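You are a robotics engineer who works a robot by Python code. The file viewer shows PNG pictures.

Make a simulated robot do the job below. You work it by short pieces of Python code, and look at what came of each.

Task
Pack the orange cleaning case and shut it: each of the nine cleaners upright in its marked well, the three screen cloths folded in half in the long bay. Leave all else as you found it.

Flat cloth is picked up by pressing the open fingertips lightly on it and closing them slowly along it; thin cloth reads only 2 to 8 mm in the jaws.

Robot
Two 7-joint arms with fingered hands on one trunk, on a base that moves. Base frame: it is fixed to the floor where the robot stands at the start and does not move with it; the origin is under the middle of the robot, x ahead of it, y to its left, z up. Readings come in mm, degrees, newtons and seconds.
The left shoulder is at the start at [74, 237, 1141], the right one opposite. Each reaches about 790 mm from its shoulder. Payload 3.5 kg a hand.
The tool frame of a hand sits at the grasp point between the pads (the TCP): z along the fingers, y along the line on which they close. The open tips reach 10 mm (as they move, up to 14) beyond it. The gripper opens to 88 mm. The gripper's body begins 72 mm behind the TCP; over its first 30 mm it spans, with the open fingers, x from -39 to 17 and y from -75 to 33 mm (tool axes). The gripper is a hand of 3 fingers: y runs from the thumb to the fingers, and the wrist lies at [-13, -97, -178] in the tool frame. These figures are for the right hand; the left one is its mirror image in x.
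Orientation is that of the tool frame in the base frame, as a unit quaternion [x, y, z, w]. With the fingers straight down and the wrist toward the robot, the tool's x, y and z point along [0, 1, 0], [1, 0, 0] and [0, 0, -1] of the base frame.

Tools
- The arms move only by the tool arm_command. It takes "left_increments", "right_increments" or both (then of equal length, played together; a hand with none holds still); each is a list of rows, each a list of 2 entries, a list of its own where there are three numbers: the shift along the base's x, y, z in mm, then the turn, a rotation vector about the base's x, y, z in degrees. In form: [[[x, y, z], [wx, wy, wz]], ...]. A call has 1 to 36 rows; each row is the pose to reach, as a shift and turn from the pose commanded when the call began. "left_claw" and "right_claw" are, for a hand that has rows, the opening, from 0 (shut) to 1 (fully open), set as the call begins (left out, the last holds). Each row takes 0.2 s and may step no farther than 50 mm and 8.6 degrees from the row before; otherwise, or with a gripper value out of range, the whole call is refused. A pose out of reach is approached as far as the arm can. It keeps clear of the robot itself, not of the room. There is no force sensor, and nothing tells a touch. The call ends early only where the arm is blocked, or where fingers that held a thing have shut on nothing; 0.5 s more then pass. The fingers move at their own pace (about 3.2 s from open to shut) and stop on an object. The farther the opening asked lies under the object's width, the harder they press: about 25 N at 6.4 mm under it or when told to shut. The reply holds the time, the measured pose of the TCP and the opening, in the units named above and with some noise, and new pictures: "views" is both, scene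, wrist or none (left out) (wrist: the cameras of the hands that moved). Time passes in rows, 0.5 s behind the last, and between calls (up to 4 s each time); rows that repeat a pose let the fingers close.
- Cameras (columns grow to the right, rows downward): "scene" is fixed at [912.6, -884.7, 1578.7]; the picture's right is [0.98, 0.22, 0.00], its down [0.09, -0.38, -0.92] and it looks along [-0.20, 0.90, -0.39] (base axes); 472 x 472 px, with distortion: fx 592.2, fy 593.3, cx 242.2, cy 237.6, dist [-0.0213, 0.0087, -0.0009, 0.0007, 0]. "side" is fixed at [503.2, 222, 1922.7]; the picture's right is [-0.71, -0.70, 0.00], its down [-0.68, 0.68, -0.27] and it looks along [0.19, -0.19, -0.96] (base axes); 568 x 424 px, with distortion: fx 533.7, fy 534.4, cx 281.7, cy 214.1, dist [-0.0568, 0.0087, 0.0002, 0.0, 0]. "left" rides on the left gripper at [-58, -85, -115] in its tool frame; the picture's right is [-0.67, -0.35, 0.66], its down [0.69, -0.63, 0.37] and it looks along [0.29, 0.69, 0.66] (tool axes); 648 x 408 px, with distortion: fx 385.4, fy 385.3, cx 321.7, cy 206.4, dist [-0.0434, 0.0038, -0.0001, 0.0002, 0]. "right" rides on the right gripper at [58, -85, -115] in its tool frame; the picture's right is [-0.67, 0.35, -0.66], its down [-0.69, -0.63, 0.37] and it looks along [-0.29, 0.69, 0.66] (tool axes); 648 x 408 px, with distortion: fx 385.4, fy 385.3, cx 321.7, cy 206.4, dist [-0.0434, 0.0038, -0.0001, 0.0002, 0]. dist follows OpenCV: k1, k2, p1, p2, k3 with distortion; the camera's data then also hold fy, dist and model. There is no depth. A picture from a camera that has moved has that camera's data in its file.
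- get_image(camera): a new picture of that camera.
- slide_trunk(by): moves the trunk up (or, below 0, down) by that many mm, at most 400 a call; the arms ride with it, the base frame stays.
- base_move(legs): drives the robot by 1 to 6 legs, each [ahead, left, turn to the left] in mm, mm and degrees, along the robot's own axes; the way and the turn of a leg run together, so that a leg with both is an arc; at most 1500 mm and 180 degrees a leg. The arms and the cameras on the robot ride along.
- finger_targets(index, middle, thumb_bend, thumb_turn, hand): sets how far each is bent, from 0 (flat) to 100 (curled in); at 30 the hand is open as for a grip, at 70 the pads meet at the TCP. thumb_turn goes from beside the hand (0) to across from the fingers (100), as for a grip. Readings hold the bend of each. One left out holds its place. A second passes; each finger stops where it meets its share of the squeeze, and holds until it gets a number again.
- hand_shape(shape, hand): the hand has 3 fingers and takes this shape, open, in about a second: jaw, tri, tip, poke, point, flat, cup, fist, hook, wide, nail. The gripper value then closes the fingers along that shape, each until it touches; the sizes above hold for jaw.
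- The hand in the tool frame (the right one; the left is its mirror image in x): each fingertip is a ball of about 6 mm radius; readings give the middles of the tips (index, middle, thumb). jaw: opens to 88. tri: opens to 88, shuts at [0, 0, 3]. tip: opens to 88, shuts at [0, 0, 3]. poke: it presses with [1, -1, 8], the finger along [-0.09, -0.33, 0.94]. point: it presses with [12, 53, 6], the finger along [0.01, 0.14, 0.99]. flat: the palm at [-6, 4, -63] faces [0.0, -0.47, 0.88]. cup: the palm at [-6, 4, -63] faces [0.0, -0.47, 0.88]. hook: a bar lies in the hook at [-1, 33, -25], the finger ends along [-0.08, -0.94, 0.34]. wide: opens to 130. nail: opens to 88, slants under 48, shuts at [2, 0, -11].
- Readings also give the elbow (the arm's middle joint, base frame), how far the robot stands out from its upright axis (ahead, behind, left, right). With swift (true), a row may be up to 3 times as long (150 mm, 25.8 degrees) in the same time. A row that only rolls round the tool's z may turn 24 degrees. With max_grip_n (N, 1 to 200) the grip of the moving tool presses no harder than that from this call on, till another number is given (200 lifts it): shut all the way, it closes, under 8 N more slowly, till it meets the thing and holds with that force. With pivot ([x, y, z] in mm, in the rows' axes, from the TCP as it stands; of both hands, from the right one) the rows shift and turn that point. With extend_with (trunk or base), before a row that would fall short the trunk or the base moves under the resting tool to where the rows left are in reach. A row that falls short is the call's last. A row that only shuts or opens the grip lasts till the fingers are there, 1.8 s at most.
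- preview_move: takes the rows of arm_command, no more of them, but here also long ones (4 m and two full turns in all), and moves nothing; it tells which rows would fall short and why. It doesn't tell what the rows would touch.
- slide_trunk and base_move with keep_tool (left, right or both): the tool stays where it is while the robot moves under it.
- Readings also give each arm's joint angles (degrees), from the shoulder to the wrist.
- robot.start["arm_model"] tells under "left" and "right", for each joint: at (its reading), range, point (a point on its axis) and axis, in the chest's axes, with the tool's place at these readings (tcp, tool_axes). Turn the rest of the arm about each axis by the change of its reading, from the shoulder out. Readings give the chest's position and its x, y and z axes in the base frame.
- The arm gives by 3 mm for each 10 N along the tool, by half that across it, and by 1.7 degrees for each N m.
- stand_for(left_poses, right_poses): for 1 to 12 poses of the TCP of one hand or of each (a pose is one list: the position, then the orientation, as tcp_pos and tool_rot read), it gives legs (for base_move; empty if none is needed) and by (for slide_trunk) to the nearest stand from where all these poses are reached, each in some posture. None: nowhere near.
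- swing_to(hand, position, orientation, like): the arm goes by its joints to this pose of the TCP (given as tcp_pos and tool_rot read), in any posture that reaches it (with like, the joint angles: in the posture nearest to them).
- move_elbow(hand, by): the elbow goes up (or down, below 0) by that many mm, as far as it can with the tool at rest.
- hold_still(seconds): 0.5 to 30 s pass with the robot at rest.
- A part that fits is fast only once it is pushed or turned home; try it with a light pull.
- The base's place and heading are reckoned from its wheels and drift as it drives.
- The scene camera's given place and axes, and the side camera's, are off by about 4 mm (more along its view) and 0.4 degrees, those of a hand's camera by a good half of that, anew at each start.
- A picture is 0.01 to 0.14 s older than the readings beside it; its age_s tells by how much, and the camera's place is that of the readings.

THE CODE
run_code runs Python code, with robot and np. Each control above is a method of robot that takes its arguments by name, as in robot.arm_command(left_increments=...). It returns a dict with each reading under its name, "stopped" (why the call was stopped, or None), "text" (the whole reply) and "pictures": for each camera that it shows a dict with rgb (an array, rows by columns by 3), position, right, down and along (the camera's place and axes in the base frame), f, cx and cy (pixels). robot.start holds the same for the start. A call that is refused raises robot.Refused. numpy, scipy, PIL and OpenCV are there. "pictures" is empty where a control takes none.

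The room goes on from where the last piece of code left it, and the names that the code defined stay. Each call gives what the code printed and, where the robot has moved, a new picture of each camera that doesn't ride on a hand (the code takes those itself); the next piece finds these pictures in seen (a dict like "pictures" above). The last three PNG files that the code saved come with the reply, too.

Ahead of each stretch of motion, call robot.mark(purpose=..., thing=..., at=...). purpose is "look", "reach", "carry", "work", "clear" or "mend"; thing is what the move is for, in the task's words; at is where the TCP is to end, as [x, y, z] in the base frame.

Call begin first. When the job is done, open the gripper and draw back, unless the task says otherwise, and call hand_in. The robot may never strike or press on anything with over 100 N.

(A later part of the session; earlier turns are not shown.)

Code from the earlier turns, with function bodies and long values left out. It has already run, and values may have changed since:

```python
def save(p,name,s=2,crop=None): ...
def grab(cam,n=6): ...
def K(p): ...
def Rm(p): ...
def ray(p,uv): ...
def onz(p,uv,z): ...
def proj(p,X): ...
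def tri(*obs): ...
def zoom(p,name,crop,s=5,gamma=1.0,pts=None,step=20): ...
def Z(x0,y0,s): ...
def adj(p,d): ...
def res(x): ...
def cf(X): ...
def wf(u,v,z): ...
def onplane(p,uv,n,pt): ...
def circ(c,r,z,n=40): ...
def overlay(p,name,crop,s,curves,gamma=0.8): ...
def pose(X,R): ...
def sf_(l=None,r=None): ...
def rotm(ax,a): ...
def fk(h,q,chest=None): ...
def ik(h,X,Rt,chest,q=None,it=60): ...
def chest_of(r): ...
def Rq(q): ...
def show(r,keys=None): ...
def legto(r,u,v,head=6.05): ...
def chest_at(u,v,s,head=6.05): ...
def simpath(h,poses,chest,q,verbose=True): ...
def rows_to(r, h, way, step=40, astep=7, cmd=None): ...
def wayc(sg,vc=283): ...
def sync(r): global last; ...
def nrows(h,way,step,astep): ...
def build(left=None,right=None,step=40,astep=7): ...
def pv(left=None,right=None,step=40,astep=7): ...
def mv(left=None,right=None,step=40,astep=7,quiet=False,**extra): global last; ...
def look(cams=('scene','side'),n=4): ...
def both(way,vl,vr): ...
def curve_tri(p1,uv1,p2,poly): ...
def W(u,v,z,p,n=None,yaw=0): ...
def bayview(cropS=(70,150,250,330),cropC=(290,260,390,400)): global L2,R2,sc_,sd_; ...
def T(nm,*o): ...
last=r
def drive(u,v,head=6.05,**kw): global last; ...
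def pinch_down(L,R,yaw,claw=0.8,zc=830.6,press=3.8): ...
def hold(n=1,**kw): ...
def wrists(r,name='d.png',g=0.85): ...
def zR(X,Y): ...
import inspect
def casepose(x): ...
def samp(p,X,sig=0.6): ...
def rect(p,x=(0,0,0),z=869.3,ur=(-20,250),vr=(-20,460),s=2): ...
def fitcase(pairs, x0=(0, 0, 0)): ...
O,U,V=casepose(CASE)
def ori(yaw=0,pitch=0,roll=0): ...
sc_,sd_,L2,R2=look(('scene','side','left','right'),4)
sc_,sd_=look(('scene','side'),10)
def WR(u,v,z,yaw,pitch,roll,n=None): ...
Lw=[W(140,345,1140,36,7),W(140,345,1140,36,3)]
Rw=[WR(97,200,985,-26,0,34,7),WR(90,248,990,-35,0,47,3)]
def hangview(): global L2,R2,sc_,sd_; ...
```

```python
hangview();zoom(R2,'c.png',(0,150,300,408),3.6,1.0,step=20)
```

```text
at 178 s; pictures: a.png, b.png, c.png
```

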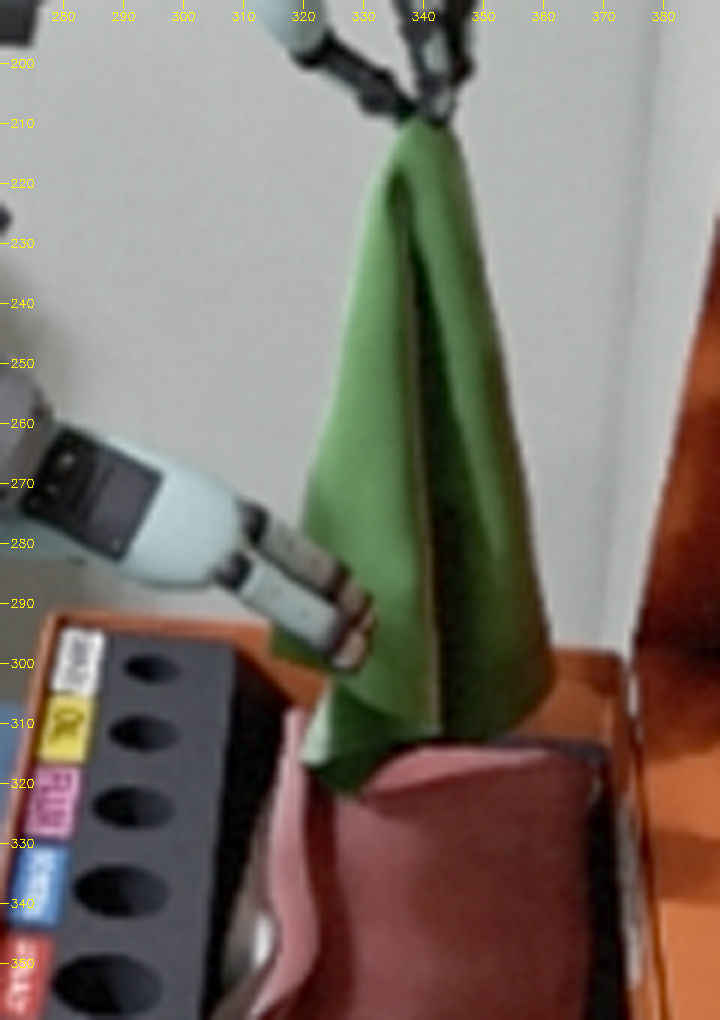

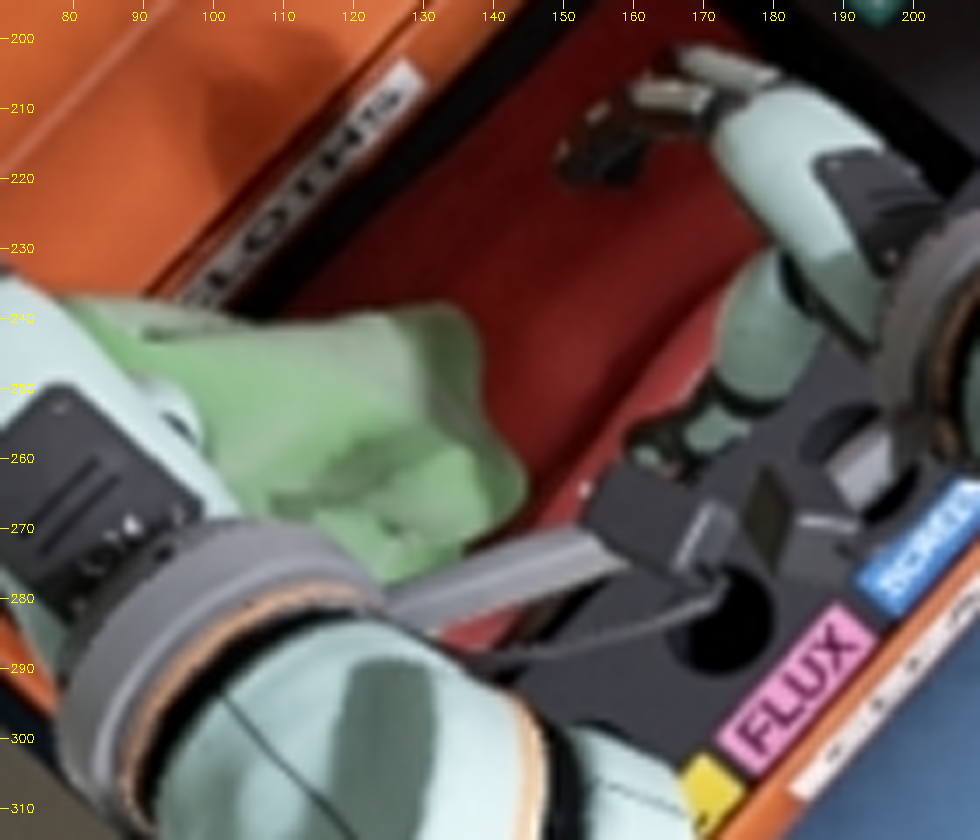

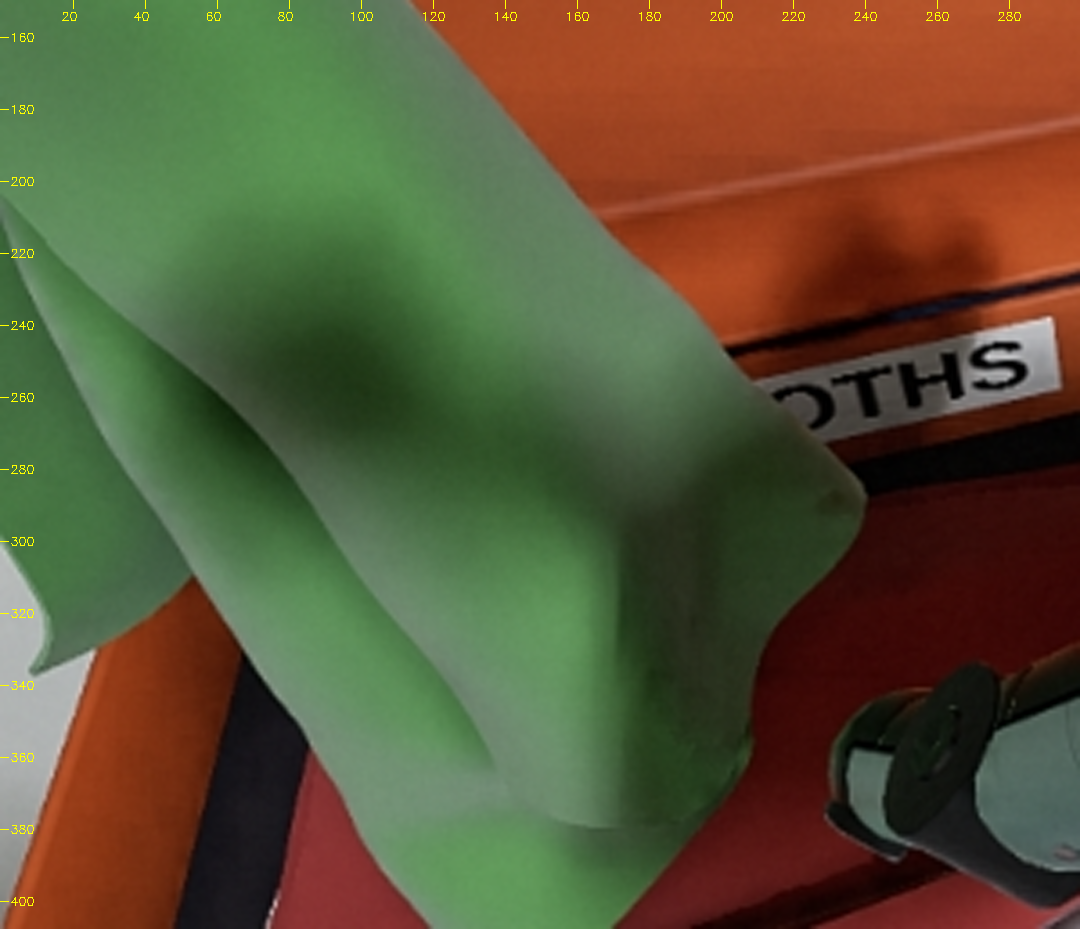

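```python
T('lobe1',(R2,(207,360)),(sd_,(144.8,264)))
T('lobe1b',(R2,(207,360)),(sc_,(322,301)))
T('lobe2',(R2,(240,290)),(sd_,(134,238)),(sc_,(341,311)))
T('corner',(R2,(145,374)),(sd_,(135,274)))
T('corner b',(R2,(145,374)),(sc_,(315,298)))
T('BL corner',(R2,(8,337)),(sc_,(315,299)))
for uv in [(145,374),(165,380),(195,372),(208,358),(213,325),(232,305)]:
    print(uv,curve_tri(R2,uv,sd_,[(120,272),(128,275),(136,273),(141,270),(145,265),(143,260),(139,254),(138,244),(135,238.5)]))
for uv in [(80,280),(110,322),(138,362)]:
    print(uv,[cf(onplane(R2,uv,wf(u,0,0),U)) for u in (105,120)])
print('inner sil',[cf(onplane(R2,uv,wf(120,0,0),U)) for uv in [(53,308),(100,378),(120,408)]])
```

```text
lobe1 [ 90.5 298.3 944.1] [3.6, 3.6]
lobe1b [105.8 300.4 929.6] [4.0, 4.0]
lobe2 [148.8 279.5 920.8] [1.3, 1.7, 2.9]
corner [ 91.4 325.  944. ] [2.5, 2.5]
corner b [ 97.  326.8 928.2] [5.5, 5.5]
BL corner [108.9 374.1 927.8] [32.7, 32.7]
(145, 374) (0.0, array([ 78.2, 313.6, 969.7]))
(165, 380) (0.0, array([ 83.2, 311.5, 952.8]))
(195, 372) (0.1, array([ 88.9, 301.5, 943. ]))
(208, 358) (0.0, array([101.9, 298. , 930.2]))
(213, 325) (0.1, array([114. , 292.6, 939.6]))
(232, 305) (0.4, array([126.5, 283.2, 935.5]))
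(80, 280) [array([-768.6, -227.1, 1871.2]), array([-768. , -226.7, 1870.6])]
(110, 322) [array([-768.8, -229.2, 2067.4]), array([-768.2, -228.8, 2066.7])]
(138, 362) [array([-769.3, -234.7, 2308.5]), array([-768.7, -234.3, 2307.6])]
inner sil [array([-779.4, -343.6, 1966.4]), array([-783.7, -387.6, 2372.7]), array([-786.5, -416.1, 2619. ])]
at 178 s; pictures: none, as the robot has not moved
```

```python
Rw=[WR(90,285,972,-46,-4,46,3),WR(107,310,955,-48,-4,46,3)]
pv(None,Rw)
simpath('right',[w[:2] for w in Rw],chest_of(last),np.array(last['right_joint angles']))
r=mv(None,Rw,right_claw=0.66)
hangview();zoom(R2,'c.png',(100,120,420,408),3.2,0.8,step=20)
```

```text
every row is in reach
right [ 90. 285. 972.] err 0.0 [ 120.   39.  -99.   87. -146.   74.  -45.] elbow [-197.    7. 1169.]
right [107. 310. 955.] err 0.0 [ 118.   31.  -99.   77. -146.   74.  -45.] elbow [-190.   43. 1151.]
right t 179.3 at [106.  308.  954.5] err [-0.8 -2.1 -0.5] rot [ 0.   0.1 -0.2] w 56.2 tips [[4.8, 34.6, 3.2], [-9.0, 34.9, 3.1], [0.8, -35.8, 3.1]] q [ 119.   32.  -99.   79. -146.   74.  -45.]
at 180 s; pictures: scene, side, a.png, b.png, c.png
```

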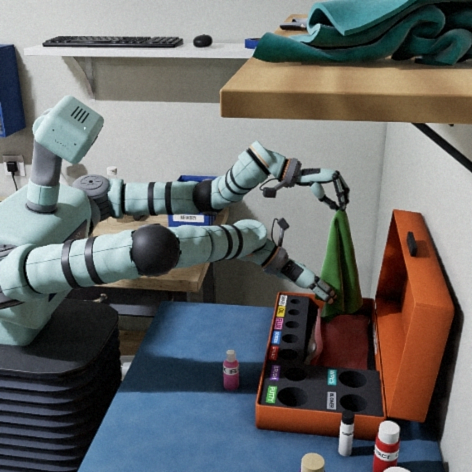

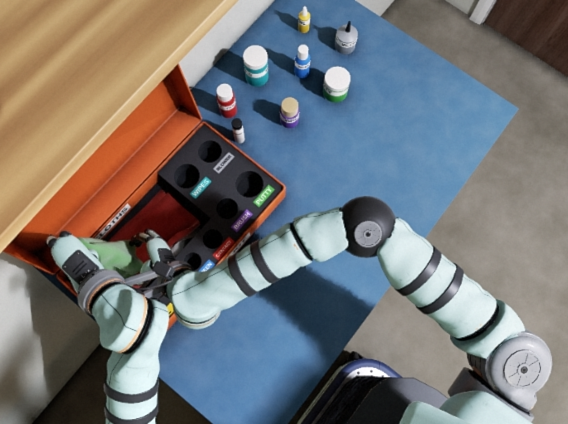

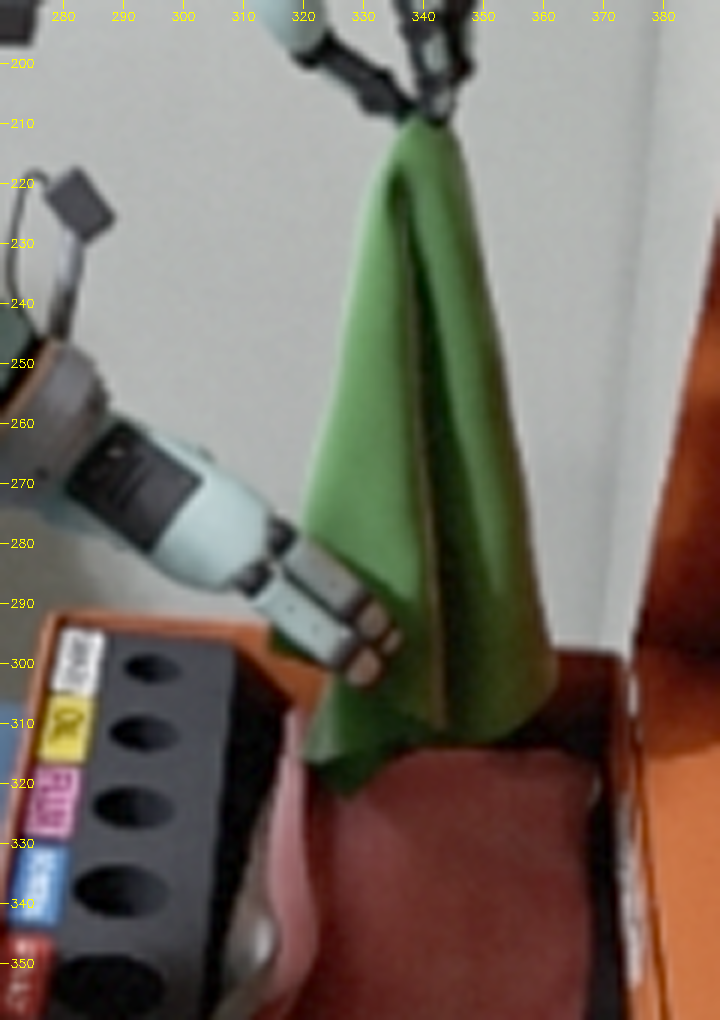

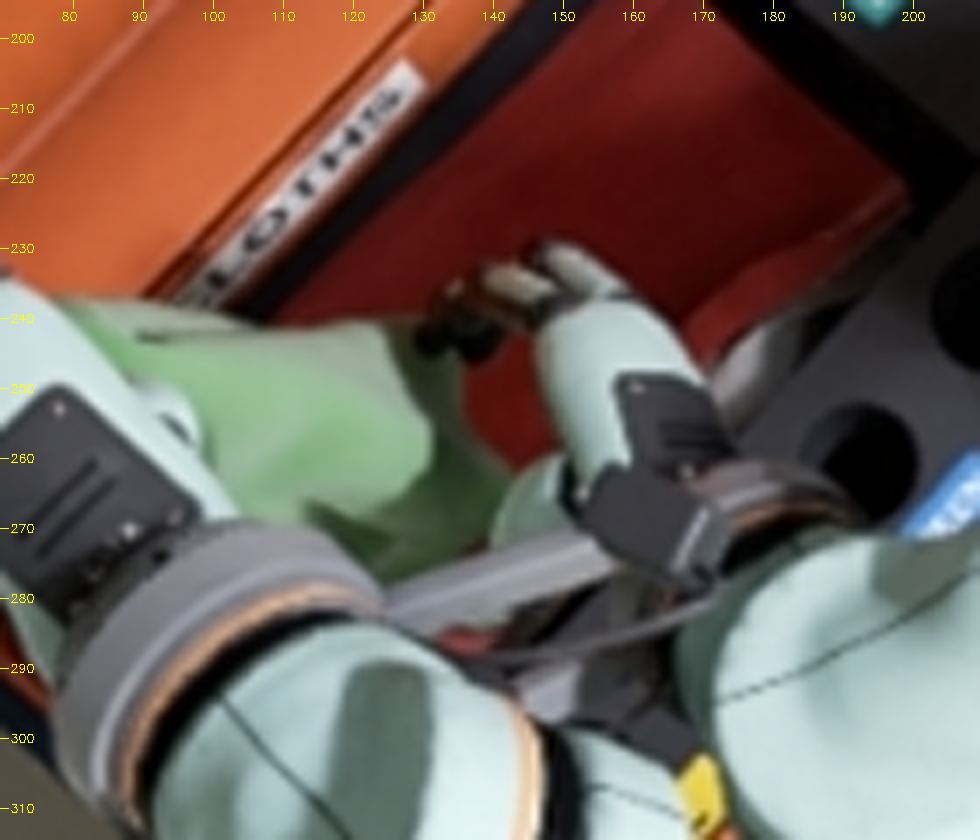

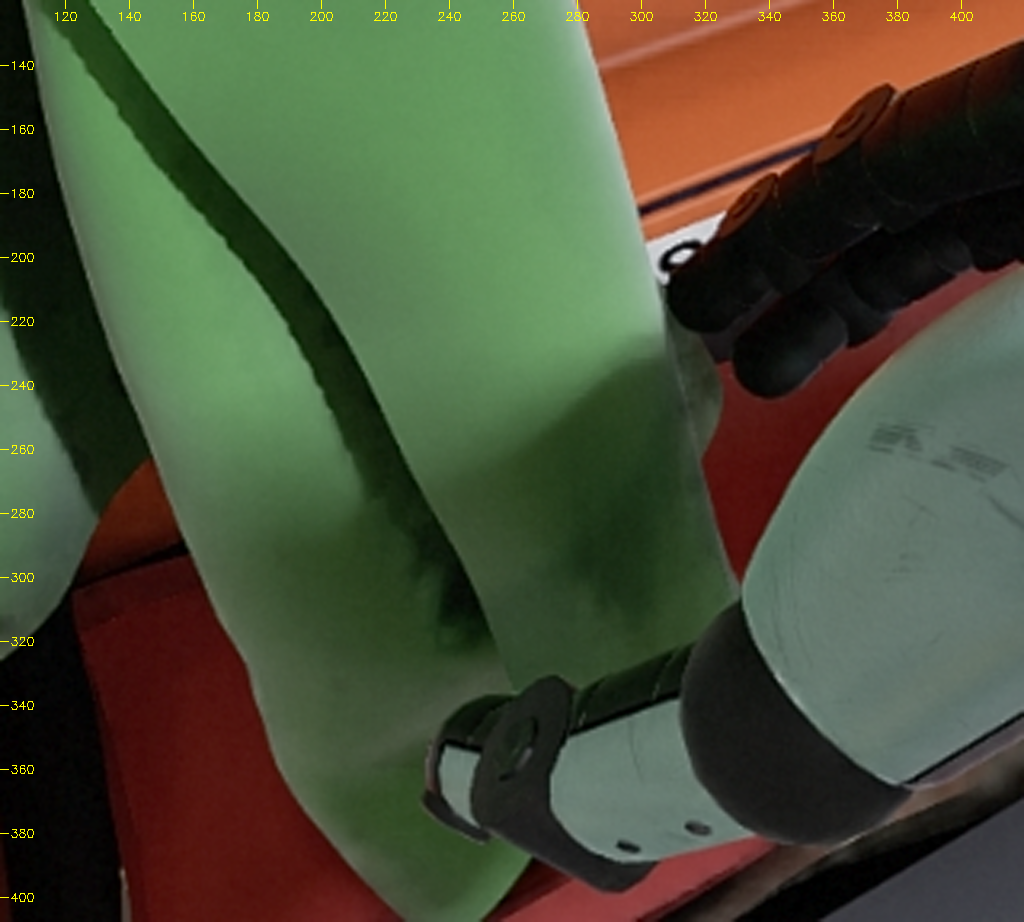

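```python
def movedcam(p,X0,R0,X1,R1):
    q=dict(p);D_=R1*R0.inv();q['position']=X1+D_.apply(p['position']-X0)
    for k in('right','down','along'): q[k]=D_.apply(p[k])
    return q
Xn=np.array(last['right_tcp_pos']);Rn=Rq(last['right_tool_rot'])
Rp=movedcam(R2,Xn,Rn,wf(89.7,246.3,990.2),ori(-35,0,47))
e_now=[(127,120),(165,170),(200,215),(222,255),(246,300),(260,335),(270,360)]
for uv in [(20,224),(50,251),(80,280),(95,301),(110,322),(125,342),(138,362)]:
    b=curve_tri(Rp,uv,R2,e_now);print(uv,b,Rn.inv().apply(wf(*b[1])-Xn).round(0))
print(proj(R2,Xn))
```

```text
(20, 224) (0.3, array([ 113.1,  341.3, 1024.8])) [ 68. -25. -28.]
(50, 251) (0.3, array([ 112.9,  338.2, 1010.1])) [ 56. -22. -20.]
(80, 280) (0.3, array([113.1, 335.6, 991.7])) [ 42. -19.  -8.]
(95, 301) (0.2, array([111.1, 334.5, 979.5])) [ 32. -18.  -1.]
(110, 322) (0.1, array([109.2, 333.3, 966.1])) [ 21. -18.   7.]
(125, 342) (0.1, array([108.2, 332.5, 950.8])) [  9. -17.  16.]
(138, 362) (0.3, array([106.9, 332.3, 934.2])) [ -4. -16.  27.]
[[306.86857288 278.77757462]]
at 180 s; pictures: none, as the robot has not moved
```

```python
robot.mark(purpose='mend',thing='green screen cloth: pinch its second corner',at=[float(x) for x in wf(112,316,954)])
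Rw=[WR(113,317,954,-48,-4,46,2),WR(113,317,954,-48,-4,46,11)]
r=mv(None,Rw,right_claw=0)
hangview();zoom(R2,'c.png',(100,120,420,408),3.2,0.8,step=20)
```

```text
right t 183.1 at [112.8 315.2 953.3] err [-0.1 -1.8 -0.7] rot [ 0.  -0.  -0.1] w 0.0 tips [[4.0, 1.3, 2.7], [-9.2, 0.3, 4.7], [-0.6, -9.8, 2.8]] q [ 118.   30.  -99.   76. -146.   74.  -46.]
at 184 s; pictures: scene, side, a.png, b.png, c.png
```

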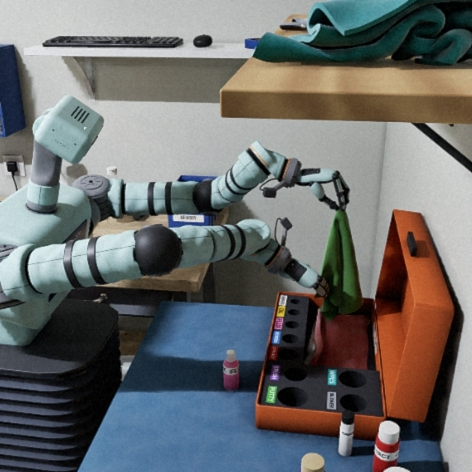

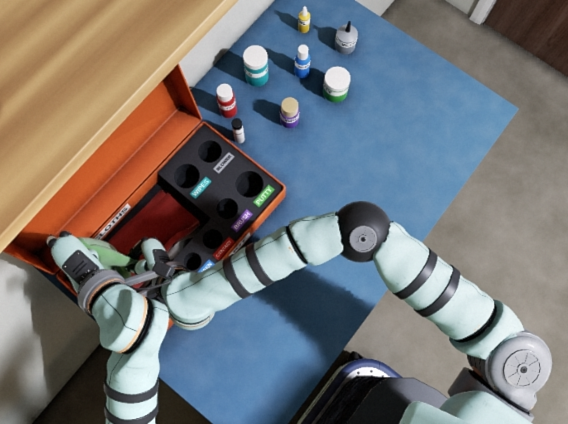

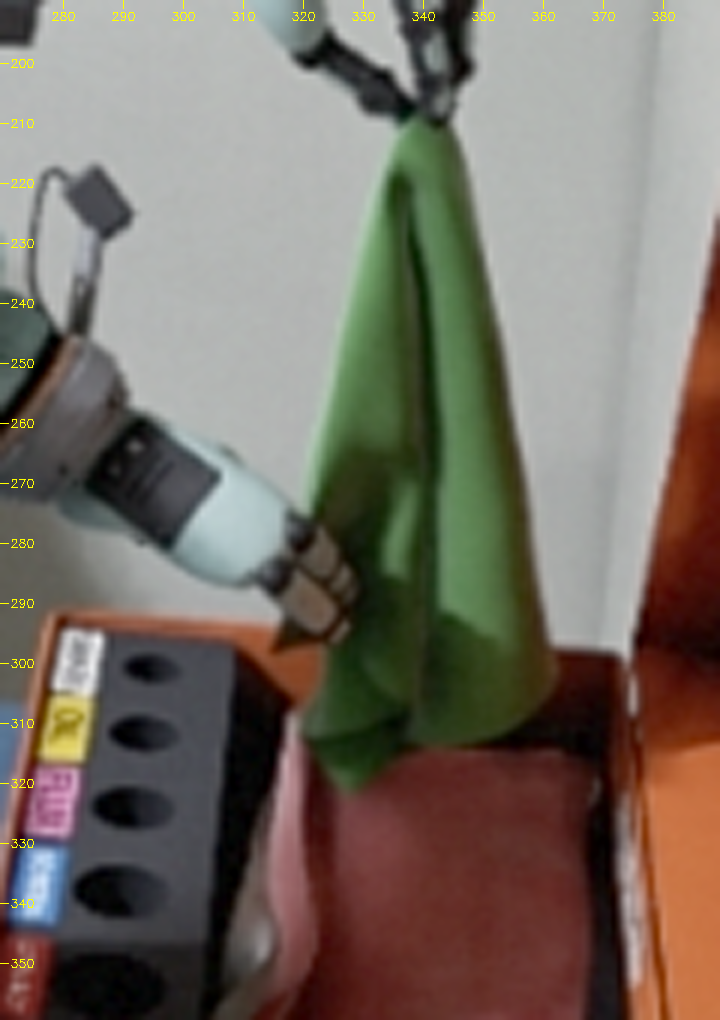

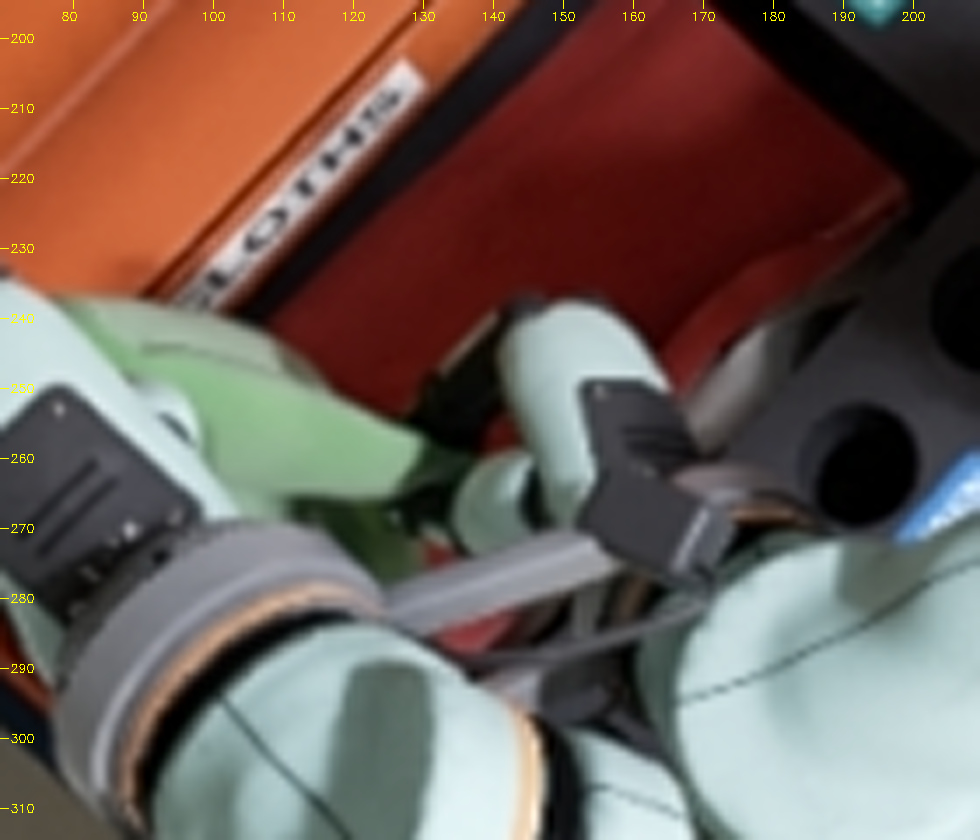

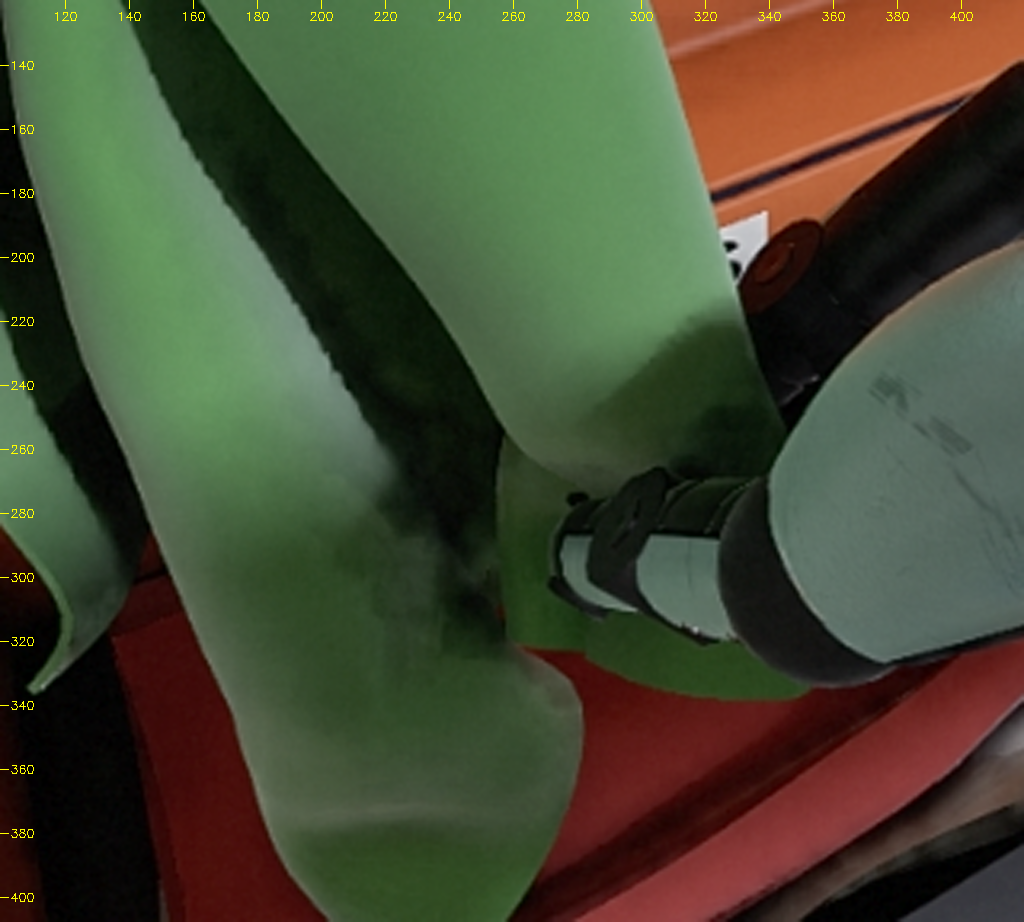

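```python
robot.mark(purpose='mend',thing='green screen cloth: spread it between both hands',at=[float(x) for x in wf(104,201,1100)])
Lw=[];Rw=[]
for s,(lu,lv,lz,lp),ph,du,(yw,pt,rl) in ((0,(135,360,1140,34),30,-20,(-34,4,32)),(1,(125,378,1128,30),55,-10,(-18,12,14)),(2,(112,388,1112,27),75,-4,(-7,18,3)),(3,(104,390,1100,25),90,0,(0,22,-4))):
    Lw.append(W(lu,lv,lz,lp,3));d=189
    Rw.append(WR(lu+du,lv-d*np.sin(np.radians(ph)),lz-d*np.cos(np.radians(ph)),yw,pt,rl,4))
pv(Lw,Rw)
simpath('right',[w[:2] for w in Rw],chest_of(last),np.array(last['right_joint angles']))
simpath('left',[w[:2] for w in Lw],chest_of(last),np.array(last['left_joint angles']));
```

```text
every row is in reach
right [115.  265.5 976.3] err 0.0 [ 122.   38. -102.   77. -135.   67.  -72.] elbow [-198.   12. 1176.]
right [ 115.   223.2 1019.6] err 0.0 [ 129.   42. -106.   76. -126.   66. -102.] elbow [-2.150e+02 -1.000e+00  1.211e+03]
right [ 108.   205.4 1063.1] err 0.0 [ 135.   45. -109.   79. -126.   66. -115.] elbow [-232.  -10. 1239.]
right [ 104.  201. 1100.] err 0.0 [ 139.   46. -110.   81. -127.   66. -122.] elbow [-244.  -12. 1257.]
left [ 135.  360. 1140.] err 0.1 [ 97.  33. -35.  77.  49. -91.  72.] elbow [-198.  556. 1074.]
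left [ 125.  378. 1128.] err 0.3 [ 96.  35. -33.  79.  55. -96.  72.] elbow [-200.  570. 1068.]
left [ 112.  388. 1112.] err 0.2 [  93.   37.  -32.   83.   59. -100.   73.] elbow [-203.  581. 1059.]
left [ 104.  390. 1100.] err 0.1 [  92.   37.  -31.   85.   61. -103.   75.] elbow [-205.  585. 1053.]
at 184 s; pictures: scene, side
```

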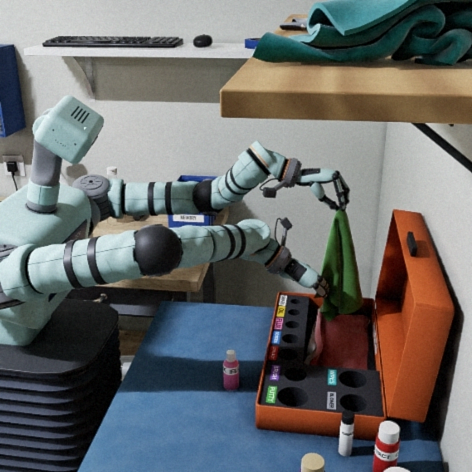

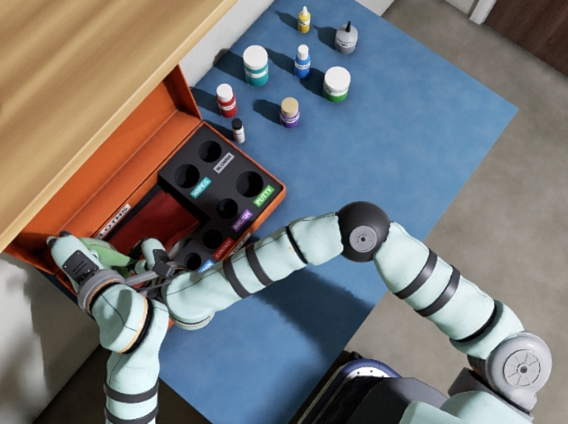

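```python
r=mv(Lw,Rw)
def hangview():
    global sc_,sd_,L2,R2
    sc_,sd_,L2,R2=look(('scene','side','left','right'),5)
    zoom(sc_,'a.png',(260,190,400,380),5,0.7,step=10);zoom(sd_,'b.png',(60,160,240,330),5,0.9,step=10)
    im=np.concatenate([L2['rgb'],R2['rgb']],1);save(((im/255.)**0.75*255).astype(np.uint8),'c.png',1.15)
hangview()
```

```text
left t 187.8 at [ 103.1  388.8 1100. ] err [-0.8 -1.3  0. ] rot [ 0.1 -0.3 -0.2] w 0.0 tips [[-5.2, -1.0, 2.4], [10.5, -0.3, 4.1], [-0.3, -10.8, 3.0]] q [  92.   37.  -31.   86.   61. -104.   75.]
right t 187.8 at [ 103.7  199.3 1099.9] err [-0.2 -1.7 -0.1] rot [0.3 0.2 0. ] w 0.0 tips [[3.7, -0.7, 3.2], [-10.0, 0.0, 4.0], [0.9, -6.7, 3.6]] q [ 139.   47. -110.   82. -126.   66. -122.]
at 189 s; pictures: scene, side, a.png, b.png, c.png
```

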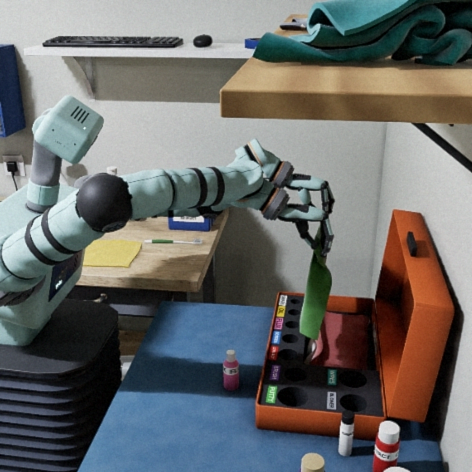

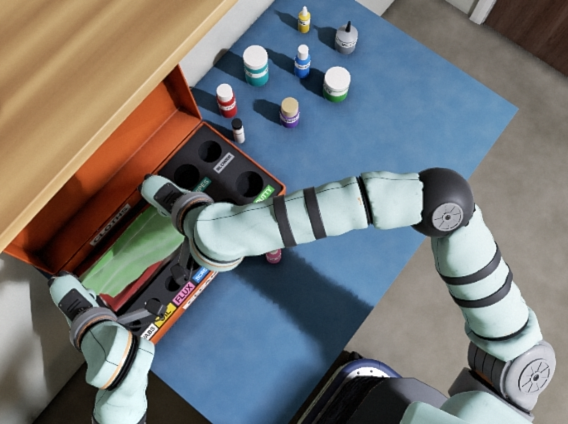

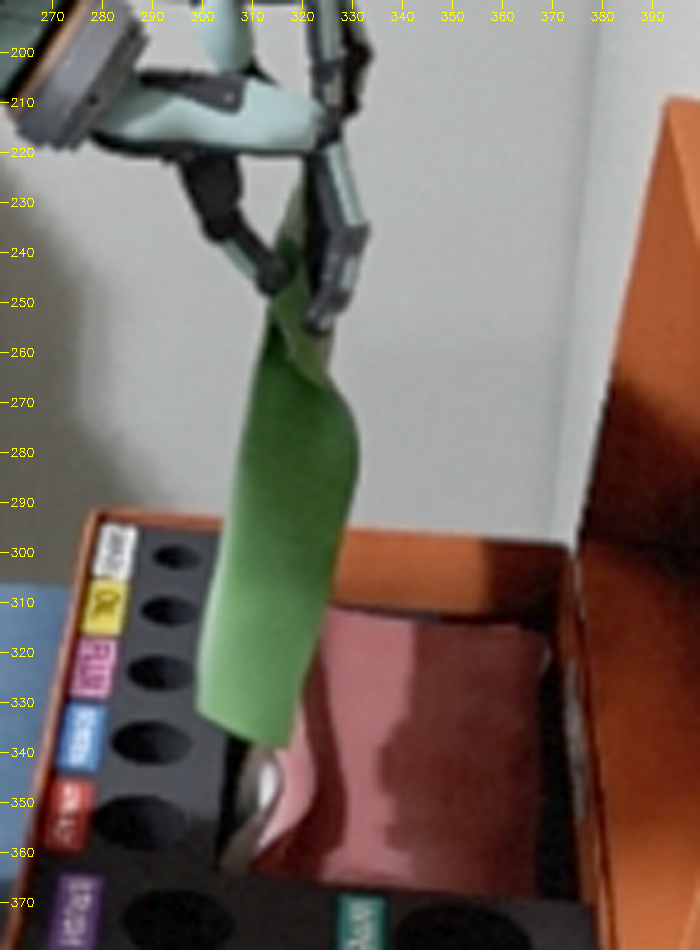

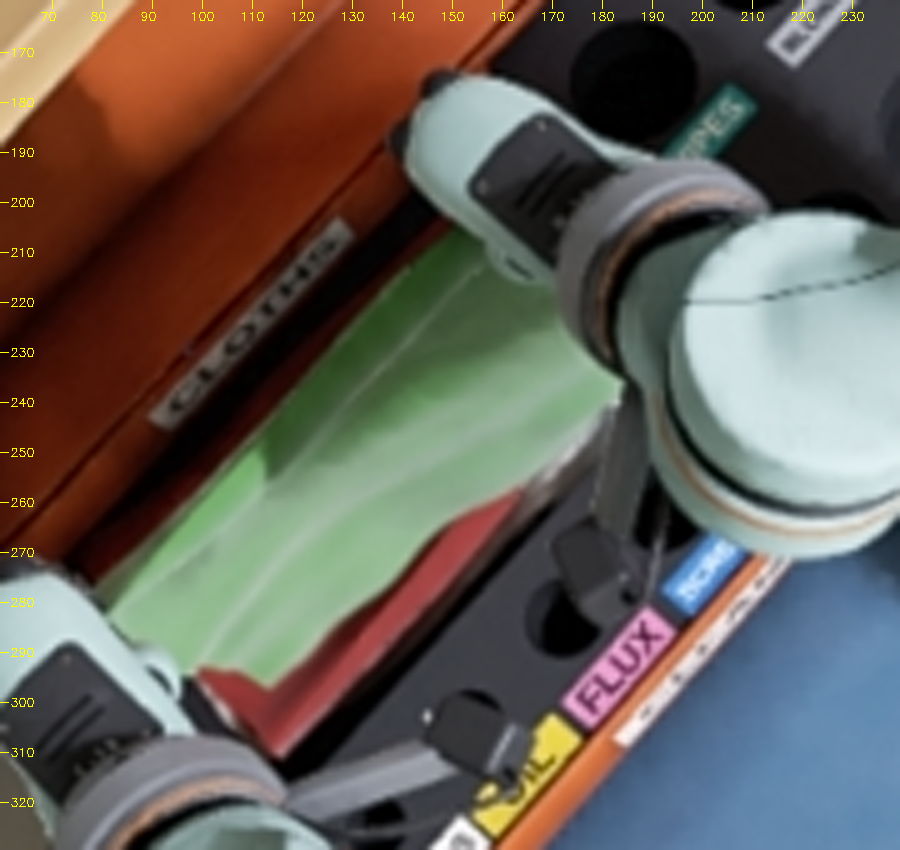

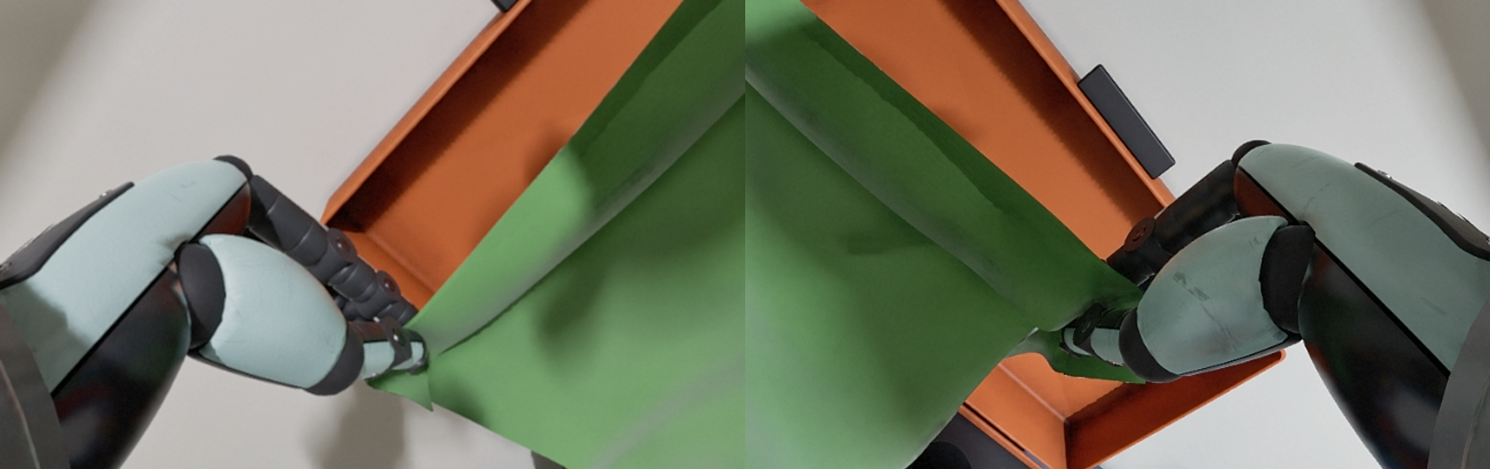

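```python
sc_,sd_=look(('scene','side'),6)
T('lobe',(sd_,(184,238)),(sc_,(299.5,331)))
for z in (885,895,905):
    print(z,[cf(onz(sd_,uv,z))[:2].tolist() for uv in [(114,297),(135,278),(150,263),(164,256),(175,247),(184,238)]],'BR',cf(onz(sc_,(317,339),z)))
for uv in [(648,70),(600,130),(540,190),(470,245),(400,295)]:
    pass
zoom(L2,'a.png',(290,220,470,408),4.5,0.8);zoom(R2,'b.png',(180,190,380,400),4.5,0.6);zoom(sd_,'c.png',(70,190,210,320),7,0.9,step=10)
```

```text
lobe [ 71.1 214.5 906.4] [6.0, 6.0]
885 [[107.9, 389.2], [102.5, 335.8], [100.5, 295.1], [89.0, 266.9], [84.8, 239.5], [83.6, 214.5]] BR [103.1 218.7 885. ]
895 [[104.7, 388.0], [99.3, 335.1], [97.4, 294.8], [86.0, 266.9], [81.8, 239.8], [80.7, 215.0]] BR [103.1 203.1 895. ]
905 [[101.5, 386.9], [96.2, 334.5], [94.4, 294.6], [83.1, 266.9], [78.9, 240.1], [77.7, 215.5]] BR [103.2 187.5 905. ]
at 189 s; pictures: a.png, b.png, c.png
```

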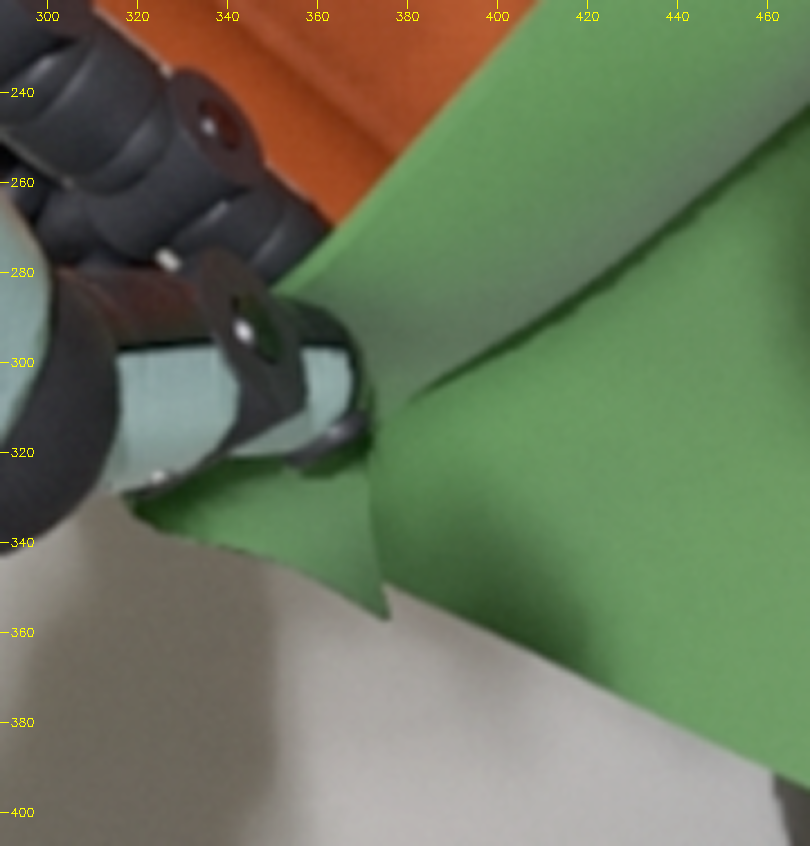

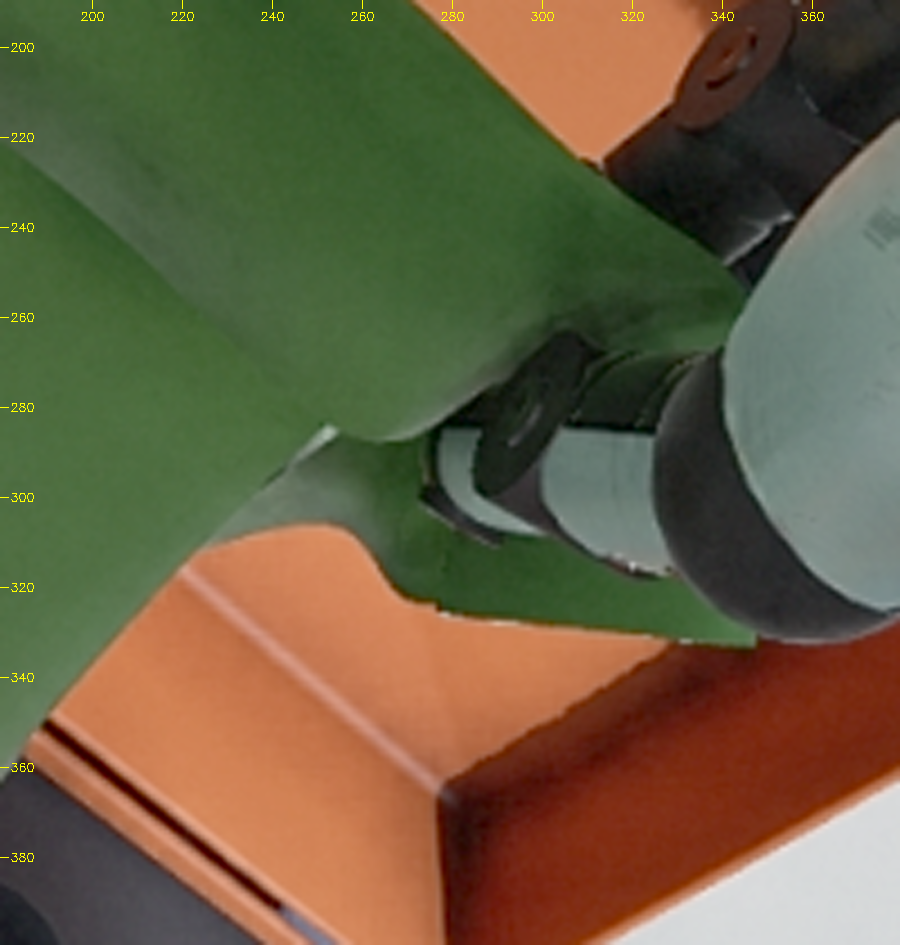

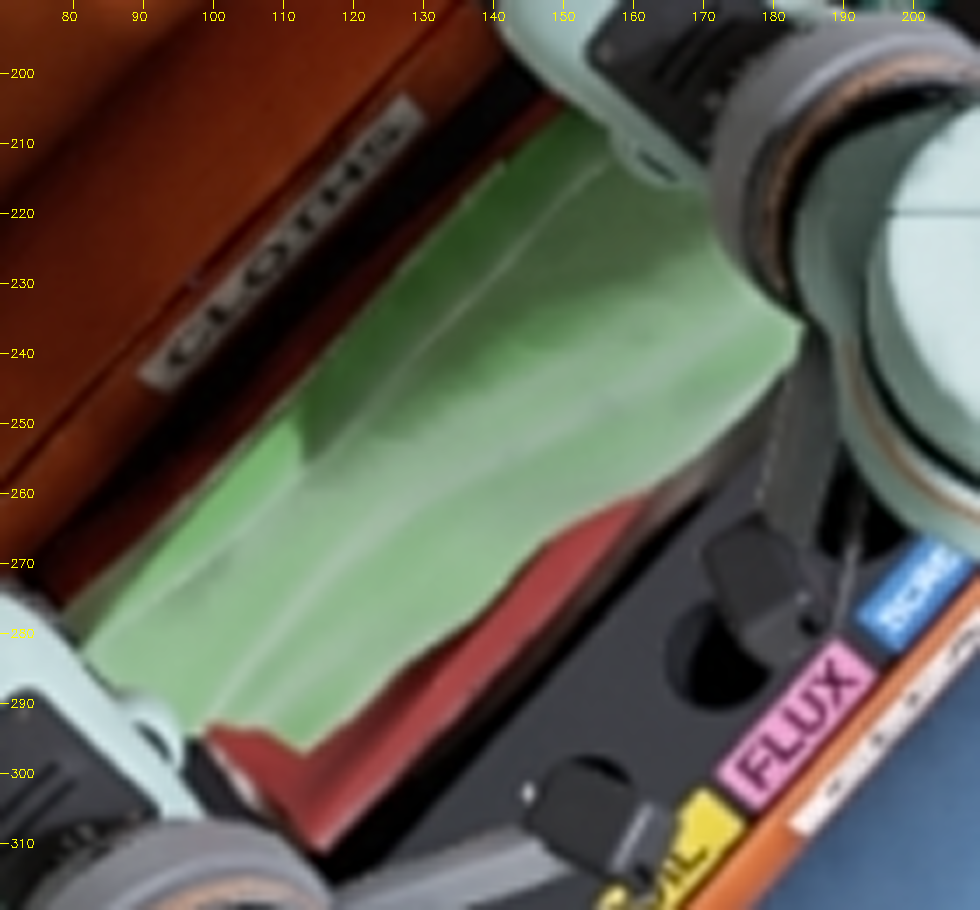

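```python
robot.mark(purpose='work',thing='green screen cloth: lay its lower half in the bay',at=[float(x) for x in wf(135,200,1015)])
way=[(72,1095,22,2),(72,1070,22,2),(100,1040,22,3),(135,1015,22,3)]
Lw=[W(w[0],392,w[1],w[2],w[3]) for w in way];Rw=[WR(w[0]+2,199,w[1],-4,w[2]-2,-6,w[3]) for w in way]
pv(Lw,Rw)
r=mv(Lw,Rw)
hangview()
```

```text
every row is in reach
left t 191.2 at [ 134.5  390.8 1014.9] err [-0.4 -1.3 -0.1] rot [-0.1  0.1  0. ] w 0.0 tips [[-5.2, -1.0, 2.4], [10.5, -0.3, 4.1], [-0.3, -10.8, 3.0]] q [ 86.  35. -35.  80.  54. -92.  71.]
right t 191.2 at [ 137.3  197.  1014.7] err [ 0.4 -1.9 -0.3] rot [ 0.2 -0.   0.1] w 0.0 tips [[3.7, -0.7, 3.2], [-10.0, 0.0, 4.0], [-0.2, -6.0, 3.2]] q [ 131.   40. -113.   74. -131.   65. -116.]
at 192 s; pictures: scene, side, a.png, b.png, c.png
```

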